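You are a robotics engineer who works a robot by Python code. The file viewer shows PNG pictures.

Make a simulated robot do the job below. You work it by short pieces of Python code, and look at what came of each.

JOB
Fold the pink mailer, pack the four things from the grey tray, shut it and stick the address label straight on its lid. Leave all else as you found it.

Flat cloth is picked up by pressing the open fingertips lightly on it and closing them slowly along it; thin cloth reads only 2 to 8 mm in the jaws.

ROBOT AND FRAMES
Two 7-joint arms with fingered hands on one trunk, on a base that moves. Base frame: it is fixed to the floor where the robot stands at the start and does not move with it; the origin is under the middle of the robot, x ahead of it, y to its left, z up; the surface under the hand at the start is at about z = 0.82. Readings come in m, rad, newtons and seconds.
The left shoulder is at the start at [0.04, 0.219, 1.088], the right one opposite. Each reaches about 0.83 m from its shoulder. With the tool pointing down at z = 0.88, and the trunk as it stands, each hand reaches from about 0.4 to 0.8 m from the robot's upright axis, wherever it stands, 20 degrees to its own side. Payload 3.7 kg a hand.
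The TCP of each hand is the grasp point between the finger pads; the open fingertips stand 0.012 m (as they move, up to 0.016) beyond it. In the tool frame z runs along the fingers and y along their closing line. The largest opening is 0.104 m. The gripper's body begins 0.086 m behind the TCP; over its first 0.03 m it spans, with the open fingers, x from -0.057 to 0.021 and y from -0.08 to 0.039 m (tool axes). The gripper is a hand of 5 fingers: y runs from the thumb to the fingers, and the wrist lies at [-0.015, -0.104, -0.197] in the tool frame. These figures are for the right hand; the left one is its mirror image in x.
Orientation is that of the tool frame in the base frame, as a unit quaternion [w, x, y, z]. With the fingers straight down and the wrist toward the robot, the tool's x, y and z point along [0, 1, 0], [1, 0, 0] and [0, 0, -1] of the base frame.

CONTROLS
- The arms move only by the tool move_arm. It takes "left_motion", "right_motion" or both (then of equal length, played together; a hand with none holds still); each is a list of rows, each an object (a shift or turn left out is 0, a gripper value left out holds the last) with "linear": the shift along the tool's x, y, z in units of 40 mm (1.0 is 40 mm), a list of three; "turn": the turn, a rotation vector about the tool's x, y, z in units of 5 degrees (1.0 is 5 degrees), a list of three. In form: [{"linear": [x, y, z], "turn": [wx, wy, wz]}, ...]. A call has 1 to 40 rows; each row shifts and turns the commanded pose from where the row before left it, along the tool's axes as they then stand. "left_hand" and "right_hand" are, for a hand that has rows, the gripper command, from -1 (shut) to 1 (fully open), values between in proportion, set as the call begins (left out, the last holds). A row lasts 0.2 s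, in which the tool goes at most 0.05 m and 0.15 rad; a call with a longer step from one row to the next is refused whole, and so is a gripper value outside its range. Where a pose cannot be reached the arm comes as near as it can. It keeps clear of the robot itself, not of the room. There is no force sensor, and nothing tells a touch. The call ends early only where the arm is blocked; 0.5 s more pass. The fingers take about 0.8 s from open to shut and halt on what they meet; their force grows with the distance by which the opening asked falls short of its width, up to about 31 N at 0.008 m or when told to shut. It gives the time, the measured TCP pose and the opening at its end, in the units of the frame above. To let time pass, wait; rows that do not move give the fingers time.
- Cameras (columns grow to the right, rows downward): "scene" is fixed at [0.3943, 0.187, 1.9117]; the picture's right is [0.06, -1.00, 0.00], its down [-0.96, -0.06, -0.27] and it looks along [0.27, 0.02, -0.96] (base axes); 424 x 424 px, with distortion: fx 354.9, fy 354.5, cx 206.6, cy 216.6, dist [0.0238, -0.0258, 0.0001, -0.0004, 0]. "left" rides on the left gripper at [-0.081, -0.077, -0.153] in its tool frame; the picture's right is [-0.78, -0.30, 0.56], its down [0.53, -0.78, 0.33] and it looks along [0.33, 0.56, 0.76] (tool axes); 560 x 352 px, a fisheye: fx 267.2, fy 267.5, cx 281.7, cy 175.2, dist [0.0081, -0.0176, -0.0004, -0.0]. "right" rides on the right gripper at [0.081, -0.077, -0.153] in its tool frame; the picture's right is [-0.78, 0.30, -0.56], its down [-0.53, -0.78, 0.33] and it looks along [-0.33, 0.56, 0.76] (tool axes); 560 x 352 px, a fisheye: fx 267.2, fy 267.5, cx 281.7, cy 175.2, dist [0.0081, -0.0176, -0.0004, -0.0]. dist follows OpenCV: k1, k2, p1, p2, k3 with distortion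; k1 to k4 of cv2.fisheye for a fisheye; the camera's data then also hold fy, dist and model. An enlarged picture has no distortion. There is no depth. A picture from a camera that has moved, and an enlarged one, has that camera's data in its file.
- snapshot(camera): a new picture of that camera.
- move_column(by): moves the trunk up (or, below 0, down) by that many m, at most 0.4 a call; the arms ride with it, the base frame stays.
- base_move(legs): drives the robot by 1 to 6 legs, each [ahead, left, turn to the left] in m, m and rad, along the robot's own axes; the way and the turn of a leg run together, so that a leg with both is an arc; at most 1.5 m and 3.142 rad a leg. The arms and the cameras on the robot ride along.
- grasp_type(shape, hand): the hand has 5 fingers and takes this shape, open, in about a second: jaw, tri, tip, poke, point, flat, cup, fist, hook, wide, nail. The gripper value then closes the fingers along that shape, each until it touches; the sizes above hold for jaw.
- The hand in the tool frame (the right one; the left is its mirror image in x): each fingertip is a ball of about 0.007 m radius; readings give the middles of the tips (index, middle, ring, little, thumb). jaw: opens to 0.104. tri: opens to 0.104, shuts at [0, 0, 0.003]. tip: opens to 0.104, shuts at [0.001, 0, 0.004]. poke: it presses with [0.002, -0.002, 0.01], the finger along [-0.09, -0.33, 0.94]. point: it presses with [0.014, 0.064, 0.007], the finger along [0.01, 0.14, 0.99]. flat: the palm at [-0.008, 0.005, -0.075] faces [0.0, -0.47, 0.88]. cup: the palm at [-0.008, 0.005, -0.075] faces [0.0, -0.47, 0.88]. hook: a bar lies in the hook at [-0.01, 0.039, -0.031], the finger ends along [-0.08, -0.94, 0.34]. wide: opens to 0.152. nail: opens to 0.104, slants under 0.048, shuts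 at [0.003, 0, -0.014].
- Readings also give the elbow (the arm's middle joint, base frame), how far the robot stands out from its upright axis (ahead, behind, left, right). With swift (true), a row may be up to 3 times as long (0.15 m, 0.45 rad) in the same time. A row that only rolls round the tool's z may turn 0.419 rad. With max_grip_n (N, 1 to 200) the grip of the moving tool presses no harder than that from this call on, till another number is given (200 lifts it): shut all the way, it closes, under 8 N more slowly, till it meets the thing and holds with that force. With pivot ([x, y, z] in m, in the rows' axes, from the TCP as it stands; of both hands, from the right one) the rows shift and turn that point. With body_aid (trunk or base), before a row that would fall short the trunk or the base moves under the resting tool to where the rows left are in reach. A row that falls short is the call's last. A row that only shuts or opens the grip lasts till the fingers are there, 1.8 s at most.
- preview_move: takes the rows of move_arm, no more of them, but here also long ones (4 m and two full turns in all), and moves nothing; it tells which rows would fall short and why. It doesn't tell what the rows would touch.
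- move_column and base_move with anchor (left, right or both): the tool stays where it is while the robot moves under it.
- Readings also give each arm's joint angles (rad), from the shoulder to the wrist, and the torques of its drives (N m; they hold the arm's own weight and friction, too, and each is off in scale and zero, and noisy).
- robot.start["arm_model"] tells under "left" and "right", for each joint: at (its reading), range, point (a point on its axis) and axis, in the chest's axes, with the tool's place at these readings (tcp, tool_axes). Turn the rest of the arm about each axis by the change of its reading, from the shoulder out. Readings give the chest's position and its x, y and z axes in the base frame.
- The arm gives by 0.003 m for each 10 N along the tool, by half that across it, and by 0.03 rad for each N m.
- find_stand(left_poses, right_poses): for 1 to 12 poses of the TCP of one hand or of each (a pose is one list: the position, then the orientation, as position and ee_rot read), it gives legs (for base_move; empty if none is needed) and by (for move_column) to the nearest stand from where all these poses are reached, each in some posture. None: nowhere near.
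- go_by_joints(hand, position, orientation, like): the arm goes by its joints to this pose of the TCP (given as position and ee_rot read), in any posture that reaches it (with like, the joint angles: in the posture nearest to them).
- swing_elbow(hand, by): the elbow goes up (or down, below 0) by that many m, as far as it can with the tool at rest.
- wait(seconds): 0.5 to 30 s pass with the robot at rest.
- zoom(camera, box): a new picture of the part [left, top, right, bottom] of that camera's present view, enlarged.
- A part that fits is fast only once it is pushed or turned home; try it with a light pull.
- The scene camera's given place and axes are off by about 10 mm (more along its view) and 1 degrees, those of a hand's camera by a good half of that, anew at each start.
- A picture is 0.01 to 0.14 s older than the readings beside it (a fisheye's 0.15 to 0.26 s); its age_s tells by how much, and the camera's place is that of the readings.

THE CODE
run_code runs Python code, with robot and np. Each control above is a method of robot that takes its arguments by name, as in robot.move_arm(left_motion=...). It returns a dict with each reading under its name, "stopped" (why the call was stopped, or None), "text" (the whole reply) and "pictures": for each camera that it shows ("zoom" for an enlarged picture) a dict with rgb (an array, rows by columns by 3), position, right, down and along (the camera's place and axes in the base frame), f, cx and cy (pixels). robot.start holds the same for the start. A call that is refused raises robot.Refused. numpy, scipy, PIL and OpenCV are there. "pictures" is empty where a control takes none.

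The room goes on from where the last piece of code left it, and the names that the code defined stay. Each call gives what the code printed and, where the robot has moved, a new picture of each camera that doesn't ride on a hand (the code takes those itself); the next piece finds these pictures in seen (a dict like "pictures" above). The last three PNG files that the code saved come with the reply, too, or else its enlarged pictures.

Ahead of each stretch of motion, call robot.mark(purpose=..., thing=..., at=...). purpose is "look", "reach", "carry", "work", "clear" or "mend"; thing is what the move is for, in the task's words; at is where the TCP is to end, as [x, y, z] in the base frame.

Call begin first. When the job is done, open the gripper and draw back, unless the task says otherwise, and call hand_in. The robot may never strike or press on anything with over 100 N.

Request:
begin()

```text
The code runs in /workdir/runs/start0.
time_s: 0.0
left_position: [0.4727, 0.369, 1.1144]
left_ee_rot: [0.0, 0.707, 0.707, -0.001]
left_grip_width: 0.1036
left_shape: jaw
left_fingertips: [[-0.0059, 0.0574, 0.0031], [0.0108, 0.0587, 0.0043], [0.0282, 0.0601, 0.0], [0.0428, 0.0571, -0.019], [-0.0005, -0.0591, 0.0009]]
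left_joint angles: [1.445, 1.025, -0.559, 1.721, 1.229, -1.92, 0.442]
left_joint torques: [12.53, 0.88, 3.11, 0.51, -0.25, 0.74, -0.1]
left_elbow: [0.2147, 0.4871, 1.0809]
right_position: [0.5784, -0.1424, 1.0585]
right_ee_rot: [0.0, 0.706, 0.708, -0.001]
right_grip_width: 0.1035
right_shape: jaw
right_fingertips: [[0.0059, 0.058, 0.0029], [-0.0118, 0.0587, 0.0038], [-0.0277, 0.0589, 0.0001], [-0.0433, 0.0566, -0.0192], [0.0001, -0.0596, 0.0019]]
right_joint angles: [1.628, 0.532, -1.089, 1.531, -2.08, 1.686, -2.297]
right_joint torques: [16.14, 0.08, 5.77, -0.14, -0.63, -0.52, 0.17]
right_elbow: [0.3218, -0.3635, 1.1123]
trunk travel left (down, up): [-0.325, 0.146]
robot x, y, heading: [0.0002, 0.001, -0.002]
stands out: [0.655, 0.386, 0.562, 0.442]
chest position: [0.0019, 0.0004, 1.0868]
chest axes: [[1.0, 0.0, -0.0021], [0.0, 1.0, -0.001], [0.0021, 0.001, 1.0]]
at 0 s; pictures: scene
```

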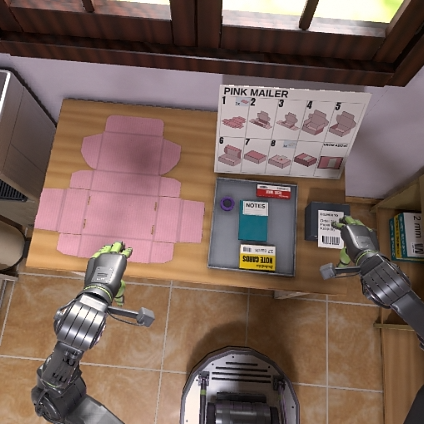

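```python
import numpy as np, json
from PIL import Image
print(robot.start.keys())
for k,v in robot.start.items():
    if k not in('pictures','text'): print(k, v)
p=robot.start['pictures']['scene']
print({k:v for k,v in p.items() if k!='rgb'})
def save(pic,name,s=1):
    im=Image.fromarray(np.asarray(pic['rgb']).astype(np.uint8))
    if s!=1: im=im.resize((int(im.width*s),int(im.height*s)),Image.LANCZOS)
    im.save(name)
z=robot.zoom(camera='scene',box=[210,80,375,185])
print(z['text'])
print(z['pictures']['zoom']['rgb'].shape)
save(z['pictures']['zoom'],'a.png',2)
z=robot.zoom(camera='scene',box=[25,100,215,280]);save(z['pictures']['zoom'],'b.png',2)
z=robot.zoom(camera='scene',box=[200,165,370,290]);save(z['pictures']['zoom'],'c.png',2)
```

```text
dict_keys(['stopped', 'text', 'time_s', 'left_position', 'left_ee_rot', 'left_grip_width', 'left_shape', 'left_fingertips', 'left_joint angles', 'left_joint torques', 'left_elbow', 'right_position', 'right_ee_rot', 'right_grip_width', 'right_shape', 'right_fingertips', 'right_joint angles', 'right_joint torques', 'right_elbow', 'trunk travel left (down, up)', 'robot x, y, heading', 'stands out', 'chest position', 'chest axes', 'pictures', 'arm_model'])
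stopped None
time_s 0.0
left_position [0.4727, 0.369, 1.1144]
left_ee_rot [0.0, 0.707, 0.707, -0.001]
left_grip_width 0.1036
left_shape jaw
left_fingertips [[-0.0059, 0.0574, 0.0031], [0.0108, 0.0587, 0.0043], [0.0282, 0.0601, 0.0], [0.0428, 0.0571, -0.019], [-0.0005, -0.0591, 0.0009]]
left_joint angles [1.445, 1.025, -0.559, 1.721, 1.229, -1.92, 0.442]
left_joint torques [12.53, 0.88, 3.11, 0.51, -0.25, 0.74, -0.1]
left_elbow [0.2147, 0.4871, 1.0809]
right_position [0.5784, -0.1424, 1.0585]
right_ee_rot [0.0, 0.706, 0.708, -0.001]
right_grip_width 0.1035
right_shape jaw
right_fingertips [[0.0059, 0.058, 0.0029], [-0.0118, 0.0587, 0.0038], [-0.0277, 0.0589, 0.0001], [-0.0433, 0.0566, -0.0192], [0.0001, -0.0596, 0.0019]]
right_joint angles [1.628, 0.532, -1.089, 1.531, -2.08, 1.686, -2.297]
right_joint torques [16.14, 0.08, 5.77, -0.14, -0.63, -0.52, 0.17]
right_elbow [0.3218, -0.3635, 1.1123]
trunk travel left (down, up) [-0.325, 0.146]
robot x, y, heading [0.0002, 0.001, -0.002]
stands out [0.655, 0.386, 0.562, 0.442]
chest position [0.0019, 0.0004, 1.0868]
chest axes [[1.0, 0.0, -0.0021], [0.0, 1.0, -0.001], [0.0021, 0.001, 1.0]]
arm_model {'left': {'at': [1.44461, 1.02398, -0.55903, 1.72142, 1.22871, -1.91951, 0.4407], 'range': [[-1.15192, 2.96706], [-0.40143, 2.56563], [-2.56563, 2.56563], [0.03491, 2.51327], [-2.86234, 2.86234], [-2.00713, 2.00713], [-3.00197, 3.00197]], 'point': [[0.0377, 0.1495, 0.0008], [0.0377, 0.2181, 0.0009], [0.0868, 0.2994, -0.0052], [0.2125, 0.4835, -0.0036], [0.2684, 0.462, 0.0711], [0.3622, 0.382, 0.2275], [0.3954, 0.382, 0.1837]], 'axis': [[0.0, -1.0, -0.001], [0.1238, -0.001, 0.9923], [-0.5159, -0.8543, 0.0635], [0.653, -0.4401, -0.6164], [-0.4708, 0.4016, -0.7855], [-0.3399, -0.9042, -0.2586], [-0.6042, -0.0007, 0.7968]], 'slides': [False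, False, False, False, False, False, False], 'tcp': [0.4672, 0.3672, 0.0306], 'tool_axes': [[-0.0001, 1.0, 0.0009], [1.0, 0.0001, 0.003], [0.003, 0.0009, -1.0]]}, 'right': {'at': [1.62769, 0.53302, -1.08943, 1.53048, -2.07991, 1.68599, -2.29755], 'range': [[-1.15192, 2.96706], [-0.40143, 2.56563], [-2.56563, 2.56563], [0.03491, 2.51327], [-2.86234, 2.86234], [-2.00713, 2.00713], [-3.00197, 3.00197]], 'point': [[0.0377, -0.1517, 0.0005], [0.0377, -0.2202, 0.0005], [0.1195, -0.2686, 0.0052], [0.3189, -0.3661, 0.0262], [0.3785, -0.3074, 0.0728], [0.4694, -0.1597, 0.1706], [0.5026, -0.1597, 0.1268]], 'axis': [[0.0, -1.0, -0.001], [0.059, 0.001, -0.9983], [0.8598, -0.5081, 0.0503], [-0.2872, -0.3997, 0.8705], [0.4565, 0.7418, 0.4912], [-0.5954, 0.665, -0.451], [0.6043, 0.0007, -0.7967]], 'slides': [False, False, False, False, False, False, False], 'tcp': [0.5745, -0.1445, -0.0263], 'tool_axes': [[0.0001, 1.0, 0.001], [1.0, -0.0001, 0.0032], [0.0032, 0.001, -1.0]]}}
{'position': array([0.3943, 0.187 , 1.9117]), 'right': array([ 0.063, -0.998,  0.   ]), 'down': array([-0.961 , -0.0607, -0.2699]), 'along': array([ 0.2694,  0.017 , -0.9629]), 'f': 354.9, 'cx': 206.6, 'cy': 216.6, 'fy': 354.5, 'dist': array([ 0.0238, -0.0258,  0.0001, -0.0004,  0.    ]), 'model': 'radial', 'age_s': 0.089}
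2.58 times; it has an f, cx and cy of its own
(424, 424, 3)
at 0 s; pictures: a.png, b.png, c.png
```

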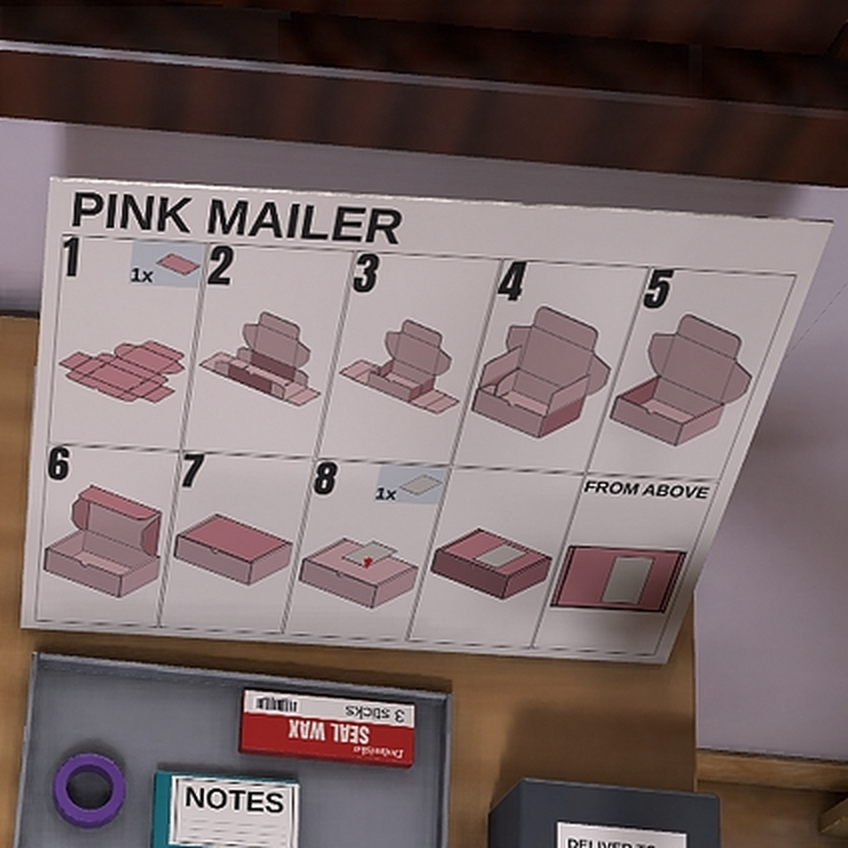

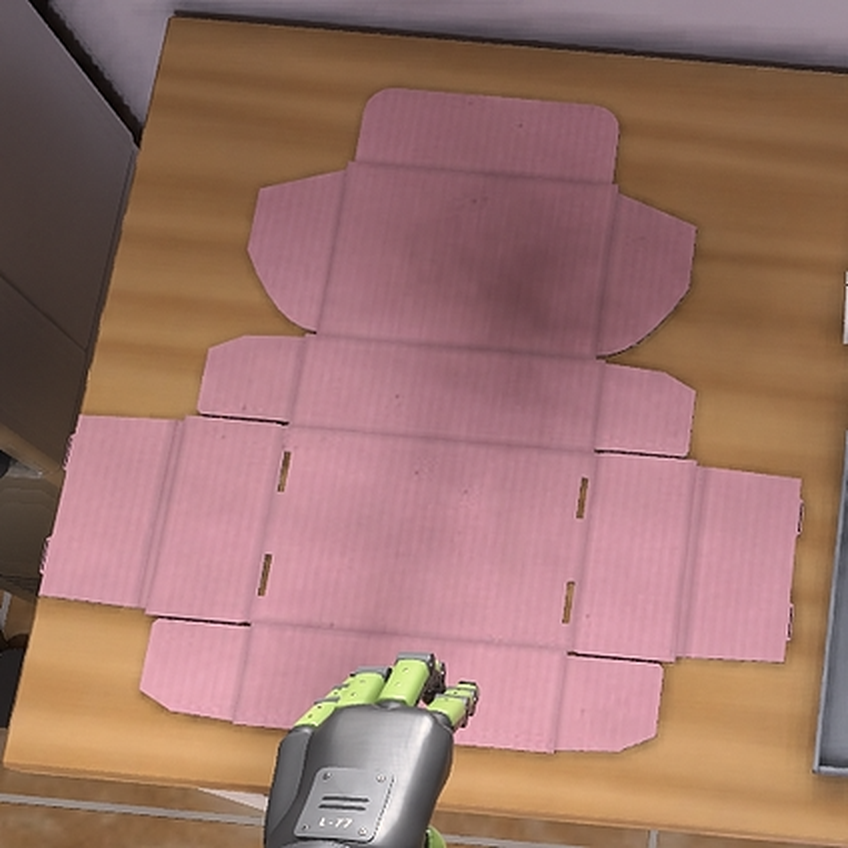

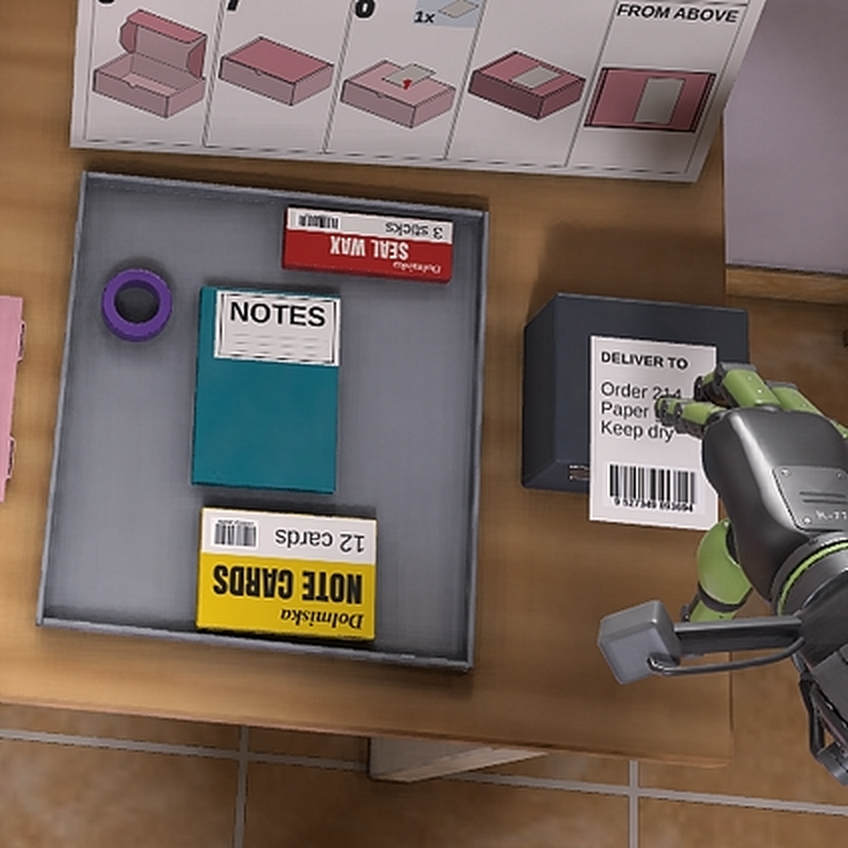

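```python
z=robot.zoom(camera='scene',box=[215,92,285,140]);save(z['pictures']['zoom'],'a.png',2.3)
z=robot.zoom(camera='scene',box=[270,92,365,145]);save(z['pictures']['zoom'],'b.png',2.3)
z=robot.zoom(camera='scene',box=[212,130,282,180]);save(z['pictures']['zoom'],'c.png',2.3)
```

```text
at 0 s; pictures: a.png, b.png, c.png
```

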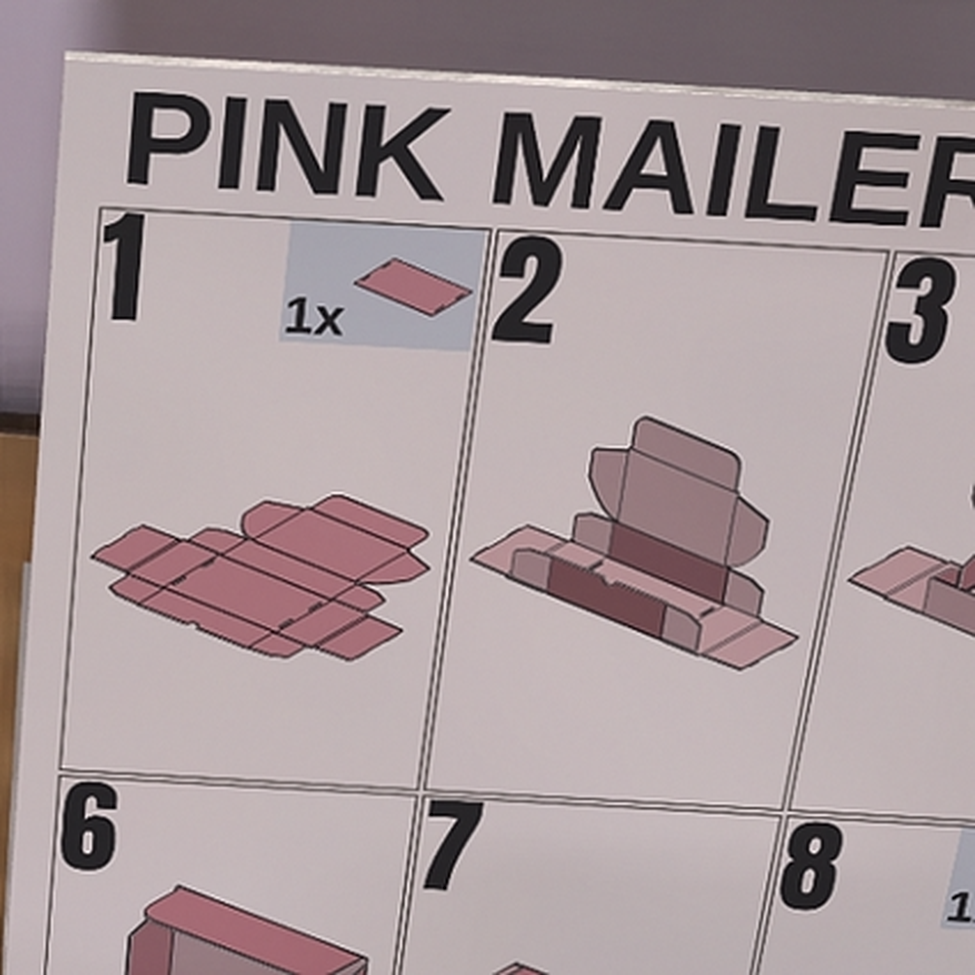

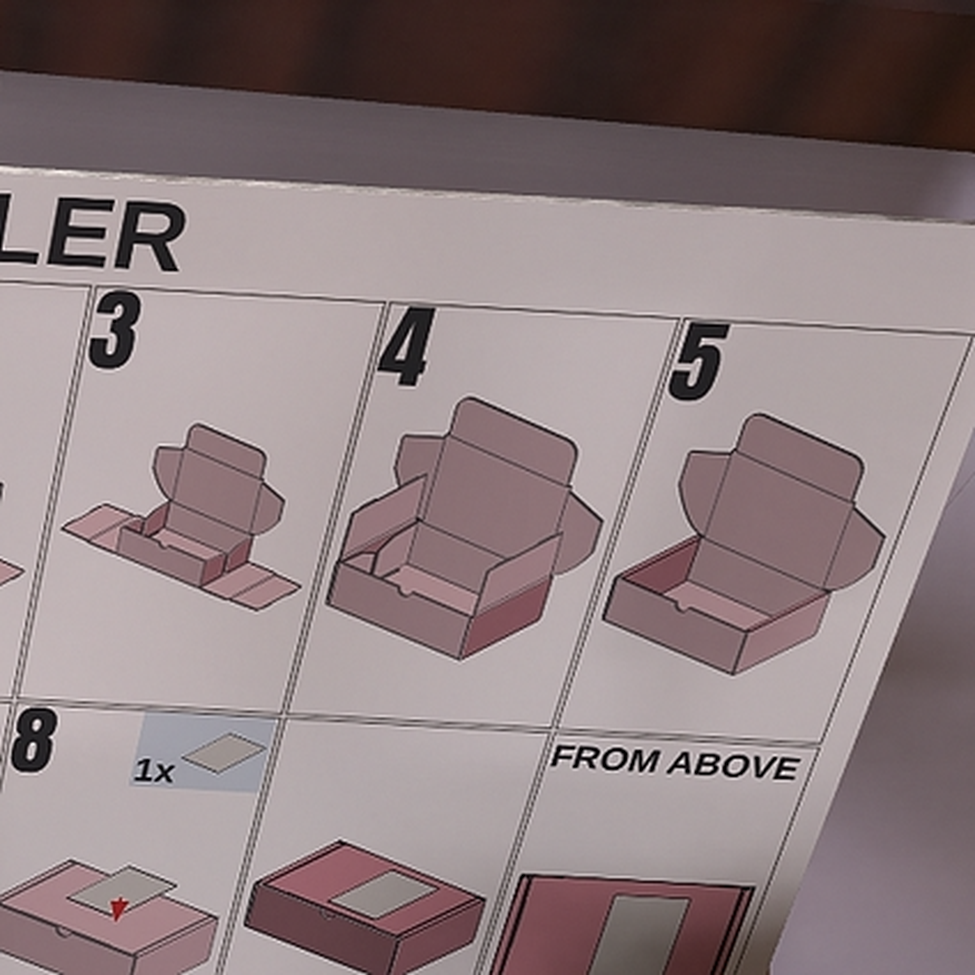

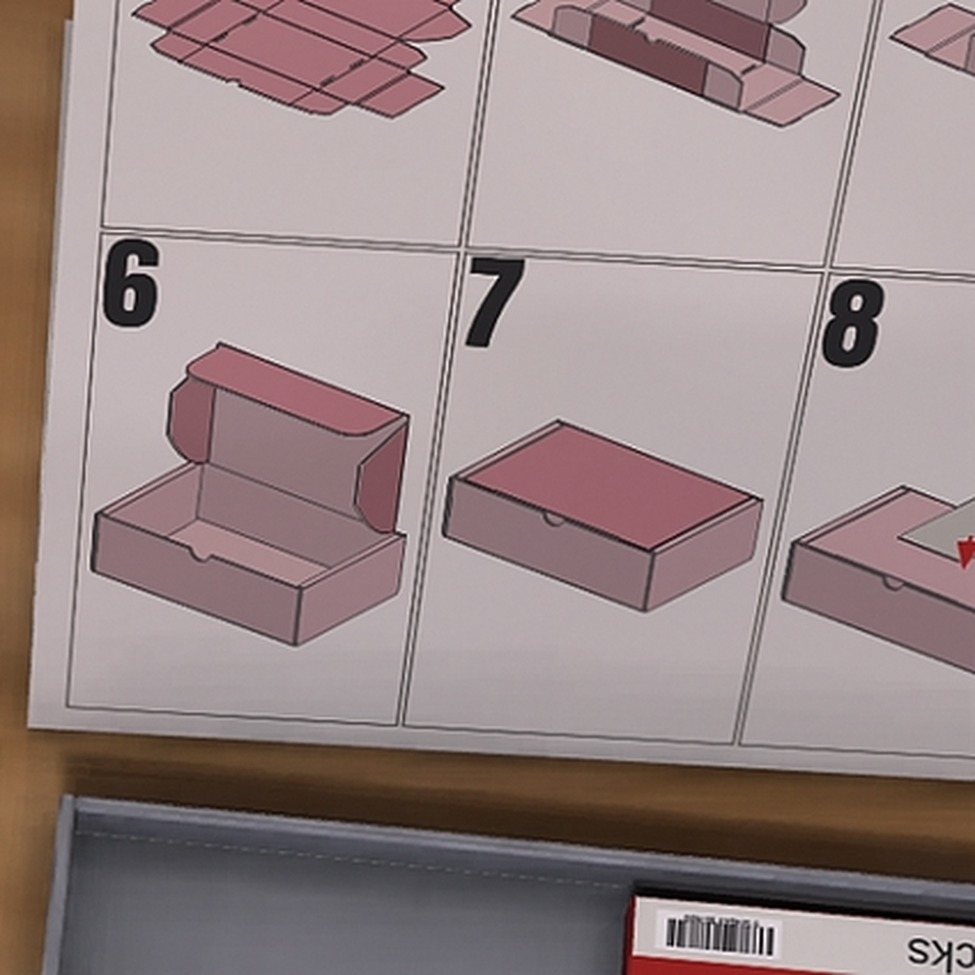

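```python
z=robot.zoom(camera='scene',box=[275,130,350,185]);save(z['pictures']['zoom'],'a.png',2.3)
L0=robot.snapshot(camera='left')['pictures']['left'];save(L0,'b.png',2)
R0=robot.snapshot(camera='right')['pictures']['right'];save(R0,'c.png',2)
print({k:v for k,v in L0.items() if k!='rgb'})
print({k:v for k,v in R0.items() if k!='rgb'})
```

```text
{'position': array([0.3964, 0.2882, 1.2672]), 'right': array([-0.296 , -0.7774, -0.5551]), 'down': array([-0.7779,  0.5333, -0.3321]), 'along': array([ 0.5542,  0.3335, -0.7627]), 'f': 267.2, 'cx': 281.7, 'cy': 175.2, 'fy': 267.5, 'dist': array([ 0.0081, -0.0176, -0.0004, -0.    ]), 'model': 'fisheye', 'age_s': 0.173}
{'position': array([ 0.5004, -0.0612,  1.2102]), 'right': array([ 0.297 , -0.7763,  0.556 ]), 'down': array([-0.7776, -0.5346, -0.331 ]), 'along': array([ 0.5542, -0.3341, -0.7625]), 'f': 267.2, 'cx': 281.7, 'cy': 175.2, 'fy': 267.5, 'dist': array([ 0.0081, -0.0176, -0.0004, -0.    ]), 'model': 'fisheye', 'age_s': 0.235}
at 0 s; pictures: a.png, b.png, c.png
```

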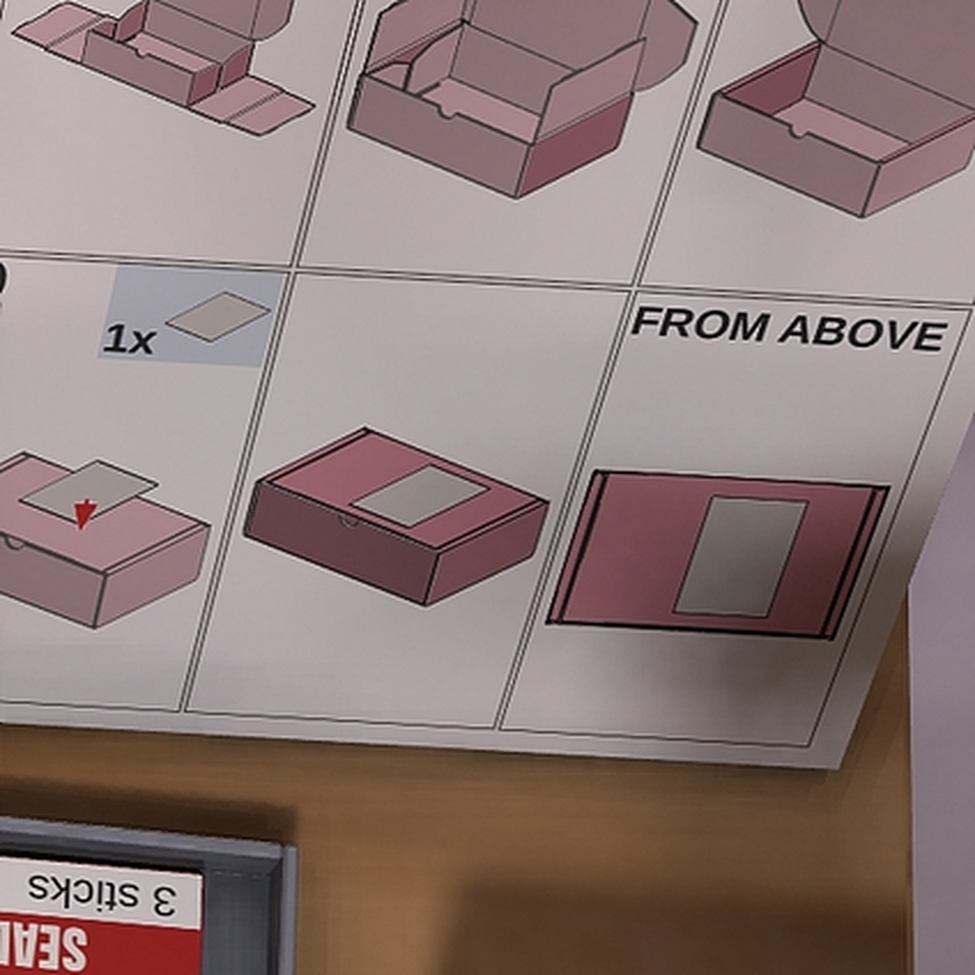

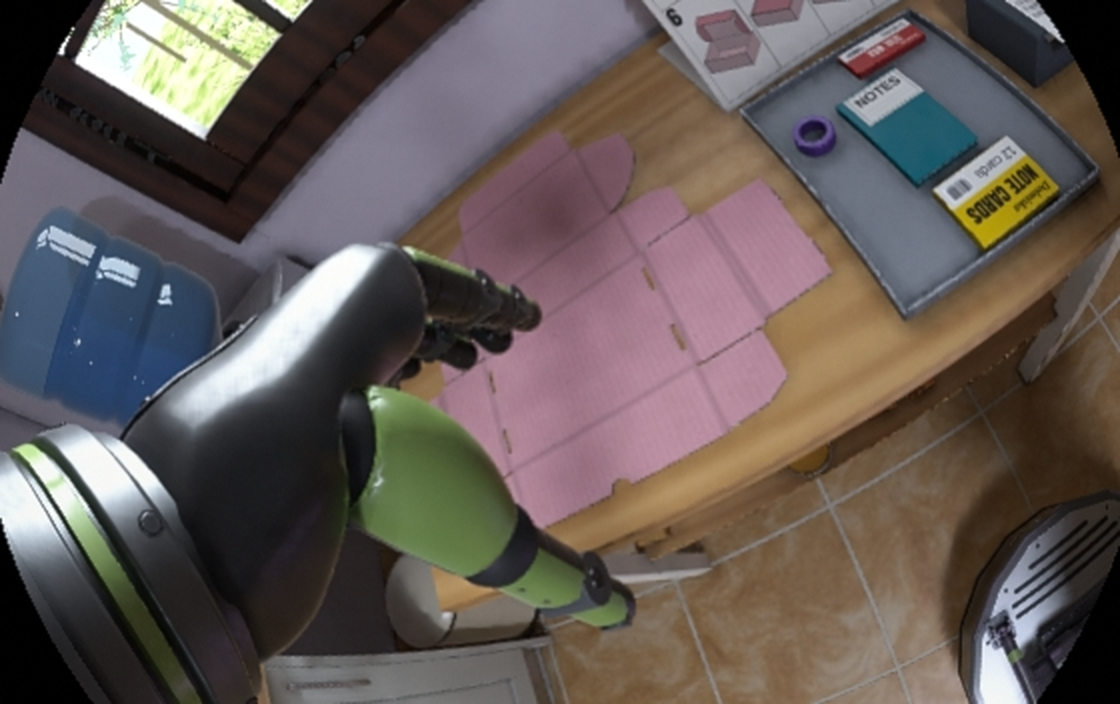

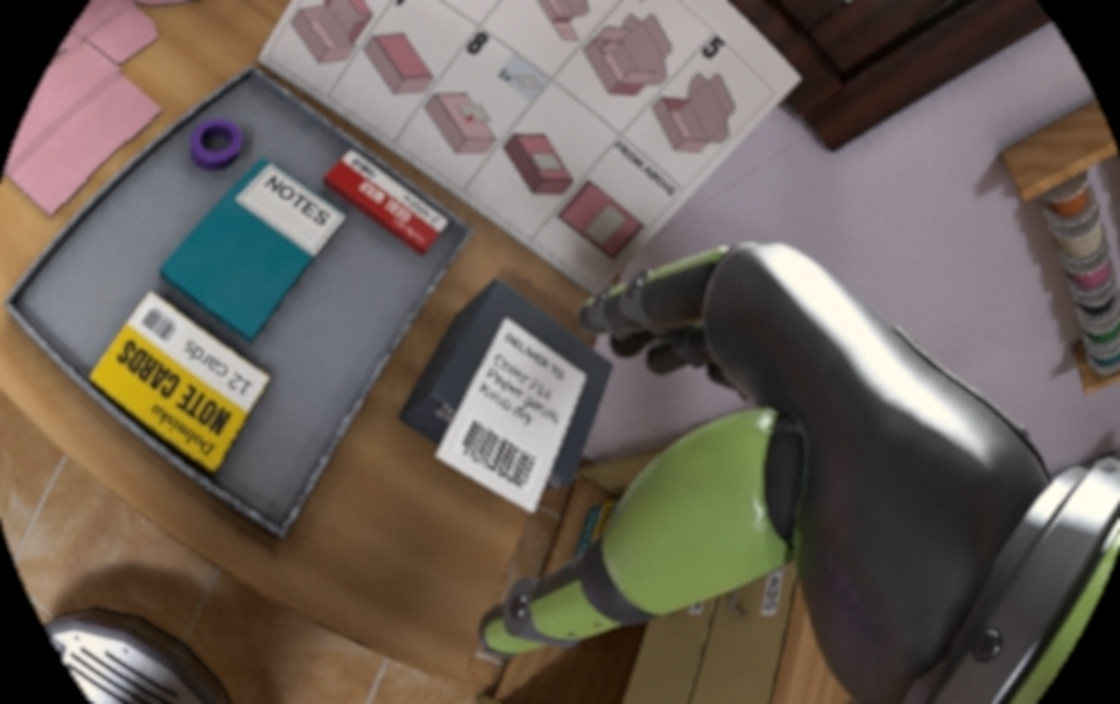

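```python
import cv2
from scipy.spatial.transform import Rotation as Rot
def camR(p): 
    M=np.array([p['right'],p['down'],p['along']]).T
    u,s,vt=np.linalg.svd(M); return u@vt
def rays(p,uv):
    uv=np.atleast_2d(np.array(uv,float))
    K=np.array([[p['f'],0,p['cx']],[0,p.get('fy',p['f']),p['cy']],[0,0,1]])
    m=p.get('model')
    if m=='fisheye': n=cv2.fisheye.undistortPoints(uv[:,None,:],K,np.array(p['dist'],float))[:,0]
    elif m=='radial': n=cv2.undistortPoints(uv[:,None,:],K,np.array(p['dist'],float))[:,0]
    else: n=(uv-[p['cx'],p['cy']])/[K[0,0],K[1,1]]
    d=np.c_[n,np.ones(len(n))]@camR(p).T
    return d/np.linalg.norm(d,axis=1,keepdims=True)
def onz(p,uv,z):
    d=rays(p,uv);o=np.array(p['position'])
    return o+d*((z-o[2])/d[:,2])[:,None]
def proj(p,X):
    X=np.atleast_2d(np.array(X,float))
    c=(X-np.array(p['position']))@camR(p)
    K=np.array([[p['f'],0,p['cx']],[0,p.get('fy',p['f']),p['cy']],[0,0,1]])
    m=p.get('model')
    if m=='fisheye':
        r=np.hypot(c[:,0],c[:,1]);th=np.arctan2(r,c[:,2]);k=p['dist']
        td=th*(1+k[0]*th**2+k[1]*th**4+k[2]*th**6+k[3]*th**8)
        n=c[:,:2]*(td/np.maximum(r,1e-9))[:,None]
        return n*[K[0,0],K[1,1]]+[p['cx'],p['cy']]
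    if m=='radial':
        return cv2.projectPoints(c,np.zeros(3),np.zeros(3),K,np.array(p['dist'],float))[0][:,0]
    return c[:,:2]/c[:,2:]*[K[0,0],K[1,1]]+[p['cx'],p['cy']]
def zoom(cam,box): return robot.zoom(camera=cam,box=list(box))['pictures']['zoom']
def info(p): print({k:v for k,v in p.items() if k!='rgb'},p['rgb'].shape)
Z1=zoom('scene',[25,165,125,265]);save(Z1,'a.png',2.5);info(Z1)
Z2=zoom('scene',[115,170,215,270]);save(Z2,'b.png',2.5);info(Z2)
Z3=zoom('scene',[75,100,185,210]);save(Z3,'c.png',2.5);info(Z3)
S0=robot.start['pictures']['scene']
```

```text
{'position': array([0.3943, 0.187 , 1.9117]), 'right': array([ 0.063, -0.998,  0.   ]), 'down': array([-0.961 , -0.0607, -0.2699]), 'along': array([ 0.2694,  0.017 , -0.9629]), 'f': 1505.8, 'cx': 768.1, 'cy': 218.6, 'age_s': 0.089} (424, 424, 3)
{'position': array([0.3943, 0.187 , 1.9117]), 'right': array([ 0.063, -0.998,  0.   ]), 'down': array([-0.961 , -0.0607, -0.2699]), 'along': array([ 0.2694,  0.017 , -0.9629]), 'f': 1503.3, 'cx': 387.8, 'cy': 197.5, 'age_s': 0.089} (424, 424, 3)
{'position': array([0.3943, 0.187 , 1.9117]), 'right': array([ 0.063, -0.998,  0.   ]), 'down': array([-0.961 , -0.0607, -0.2699]), 'along': array([ 0.2694,  0.017 , -0.9629]), 'f': 1369.5, 'cx': 506.5, 'cy': 449.5, 'age_s': 0.089} (424, 424, 3)
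at 0 s; pictures: a.png, b.png, c.png
```

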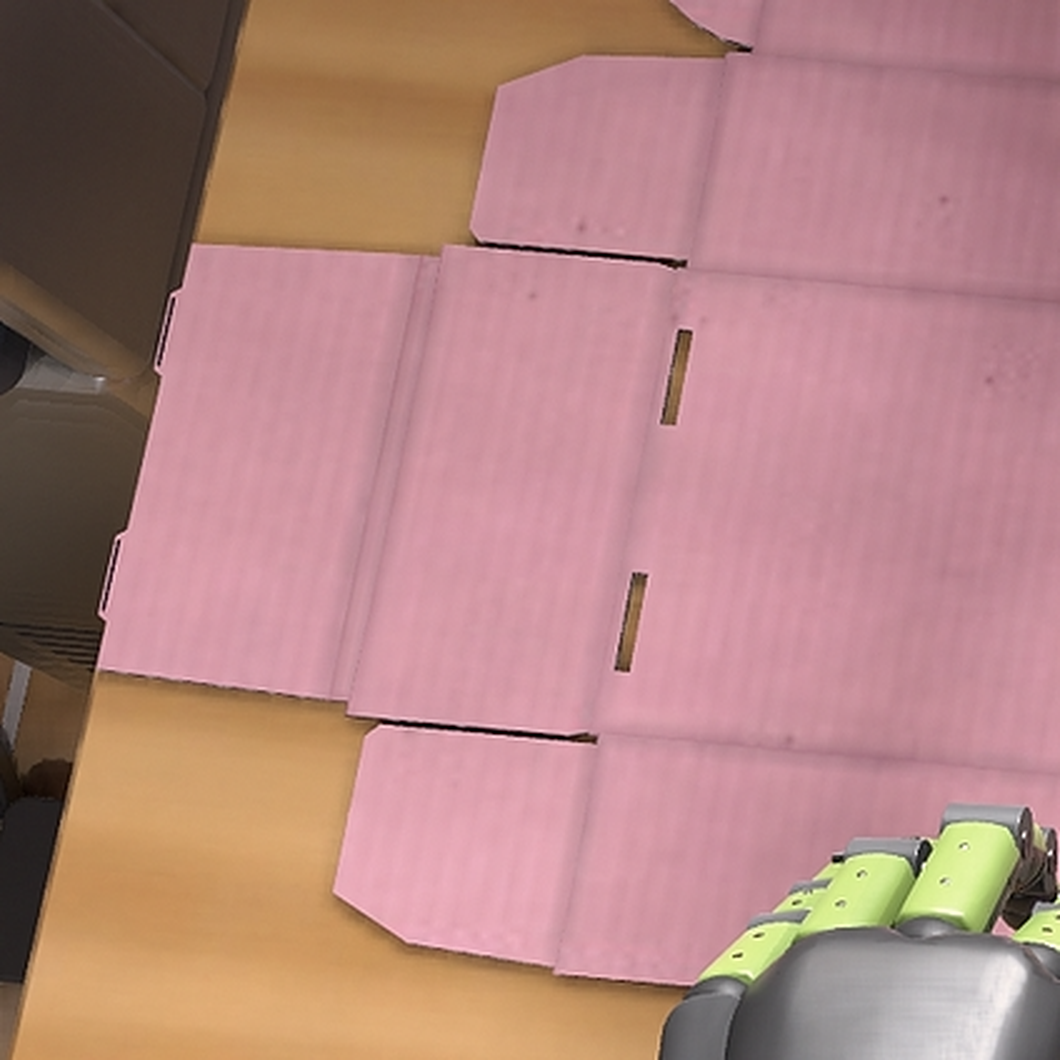

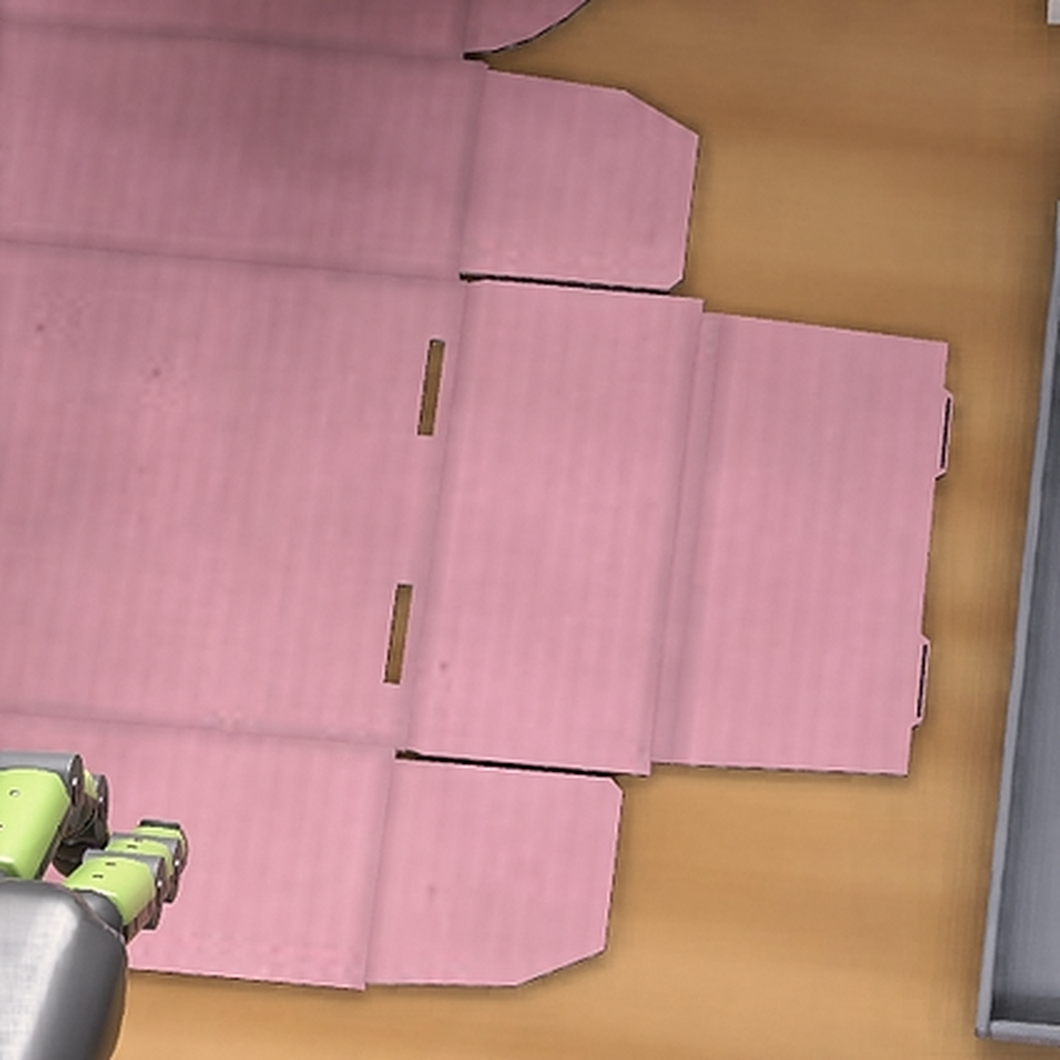

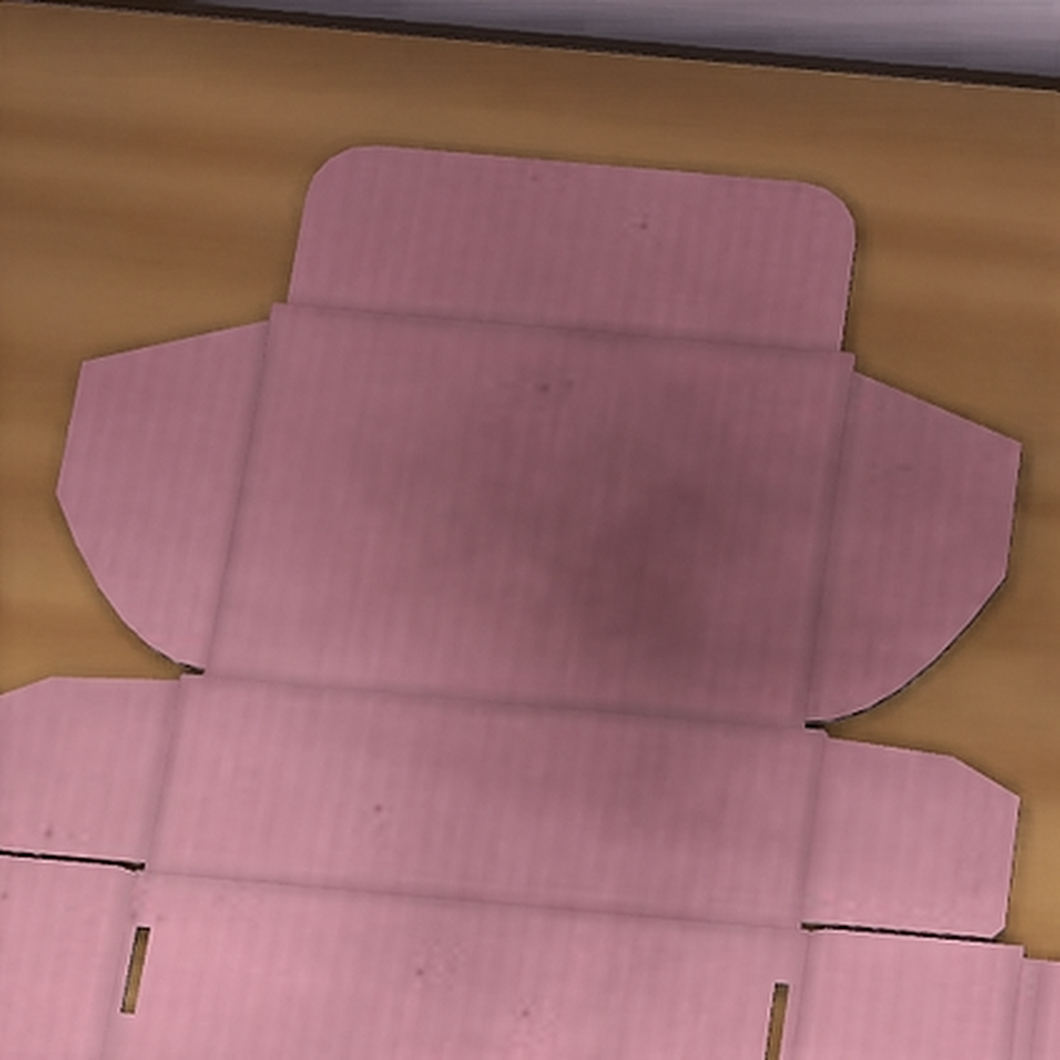

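```python
np.set_printoptions(precision=4,suppress=True,linewidth=150)
def px(uv,s): return (np.array(uv,float)+0.5)/s-0.5
P1=dict(innerL_far=(192,244),innerL_near=(103,668),outerL_far=(443,245),outerL_near=(347,714),spineL_far=(422,255),spineL_near=(332,699),baseL_far=(672,266),baseL_near=(590,733),
 slotLf_a=(686,330),slotLf_b=(668,424),slotLn_a=(640,573),slotLn_b=(622,671),earLf_1=(497,87),earLf_2=(583,56),backL_top=(726,53),earLn_1=(333,890),earLn_2=(408,943),frontL_top=(554,973),tableL_a=(250,0),tableL_b=(12,1050))
for k,v in P1.items(): print(k,onz(Z1,px(v,2.5),0.822)[0])
P2=dict(innerR_far=(947,343),innerR_near=(907,774),outerR_far=(702,298),outerR_near=(649,775),spineR_far=(718,314),spineR_near=(667,764),baseR_far=(468,280),baseR_near=(408,750),
 slotRf_a=(437,340),slotRf_b=(425,435),slotRn_a=(405,584),slotRn_b=(392,684),earRf_1=(698,135),earRf_2=(624,90),backR_top=(487,63),earRn_1=(606,950),earRn_2=(517,985),frontR_top=(364,990),tray_nl=(977,1035))
for k,v in P2.items(): print(k,onz(Z2,px(v,2.5),0.822)[0])
P3=dict(lidL_far=(272,303),lidR_far=(853,353),lidL_near=(205,674),lidR_near=(806,727),tuckL=(360,146),tuckR=(810,183),dustL1=(83,361),dustL2=(56,492),dustR1=(1021,443),dustR2=(1005,577),table_a=(30,5),table_b=(1050,90))
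for k,v in P3.items(): print(k,onz(Z3,px(v,2.5),0.822)[0])
ZL1=zoom('left',[290,60,430,200]);save(ZL1,'a.png',2.5);info(ZL1)
ZL2=zoom('left',[230,130,400,280]);save(ZL2,'b.png',2.5);info(ZL2)
ZL3=zoom('left',[370,0,560,170]);save(ZL3,'c.png',2.5);info(ZL3)
```

```text
innerL_far [0.7623 0.7431 0.822 ]
innerL_near [0.6277 0.7445 0.822 ]
outerL_far [0.7669 0.666  0.822 ]
outerL_near [0.6184 0.6695 0.822 ]
spineL_far [0.7632 0.6719 0.822 ]
spineL_near [0.6226 0.6747 0.822 ]
baseL_far [0.7645 0.5946 0.822 ]
baseL_near [0.6172 0.5965 0.822 ]
slotLf_a [0.7442 0.5872 0.822 ]
slotLf_b [0.714  0.5881 0.822 ]
slotLn_a [0.6669 0.5893 0.822 ]
slotLn_b [0.6366 0.59   0.822 ]
earLf_1 [0.8197 0.658  0.822 ]
earLf_2 [0.8317 0.633  0.822 ]
backL_top [0.8355 0.5886 0.822 ]
earLn_1 [0.5657 0.6642 0.822 ]
earLn_2 [0.5515 0.6396 0.822 ]
frontL_top [0.5455 0.5957 0.822 ]
tableL_a [0.8439 0.7401 0.822 ]
tableL_b [0.5133 0.7488 0.822 ]
innerR_far [0.7465 0.2163 0.822 ]
innerR_near [0.6125 0.2195 0.822 ]
outerR_far [0.7562 0.292  0.822 ]
outerR_near [0.6074 0.2954 0.822 ]
spineR_far [0.7514 0.2867 0.822 ]
spineR_near [0.6111 0.2904 0.822 ]
baseR_far [0.7575 0.3639 0.822 ]
baseR_near [0.6104 0.3671 0.822 ]
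slotRf_a [0.7377 0.3714 0.822 ]
slotRf_b [0.7074 0.372  0.822 ]
slotRn_a [0.6607 0.3732 0.822 ]
slotRn_b [0.63   0.3739 0.822 ]
earRf_1 [0.8091 0.2976 0.822 ]
earRf_2 [0.8226 0.3218 0.822 ]
backR_top [0.8288 0.3651 0.822 ]
earRn_1 [0.555  0.3034 0.822 ]
earRn_2 [0.5432 0.3283 0.822 ]
frontR_top [0.5389 0.3725 0.822 ]
tray_nl [0.5371 0.1941 0.822 ]
lidL_far [0.9787 0.5772 0.822 ]
lidR_far [0.9721 0.3698 0.822 ]
lidL_near [0.8364 0.5801 0.822 ]
lidR_near [0.83   0.3723 0.822 ]
tuckL [1.043  0.5545 0.822 ]
tuckR [1.0383 0.3917 0.822 ]
dustL1 [0.9519 0.6405 0.822 ]
dustL2 [0.9011 0.642  0.822 ]
dustR1 [0.941  0.3078 0.822 ]
dustR2 [0.8898 0.3091 0.822 ]
table_a [1.093  0.6821 0.822 ]
table_b [1.0814 0.3089 0.822 ]
{'position': array([0.3964, 0.2882, 1.2672]), 'right': array([-0.296 , -0.7774, -0.5551]), 'down': array([-0.7779,  0.5333, -0.3321]), 'along': array([ 0.5542,  0.3335, -0.7627]), 'f': 877.8, 'cx': -27.4, 'cy': 462.3, 'age_s': 0.173} (560, 560, 3)
{'position': array([0.3964, 0.2882, 1.2672]), 'right': array([-0.296 , -0.7774, -0.5551]), 'down': array([-0.7779,  0.5333, -0.3321]), 'along': array([ 0.5542,  0.3335, -0.7627]), 'f': 790.1, 'cx': 163.1, 'cy': 176.2, 'age_s': 0.173} (560, 560, 3)
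{'position': array([0.3964, 0.2882, 1.2672]), 'right': array([-0.296 , -0.7774, -0.5551]), 'down': array([-0.7779,  0.5333, -0.3321]), 'along': array([ 0.5542,  0.3335, -0.7627]), 'f': 263.6, 'cx': -5.5, 'cy': 565.2, 'age_s': 0.173} (560, 560, 3)
at 0 s; pictures: a.png, b.png, c.png
```

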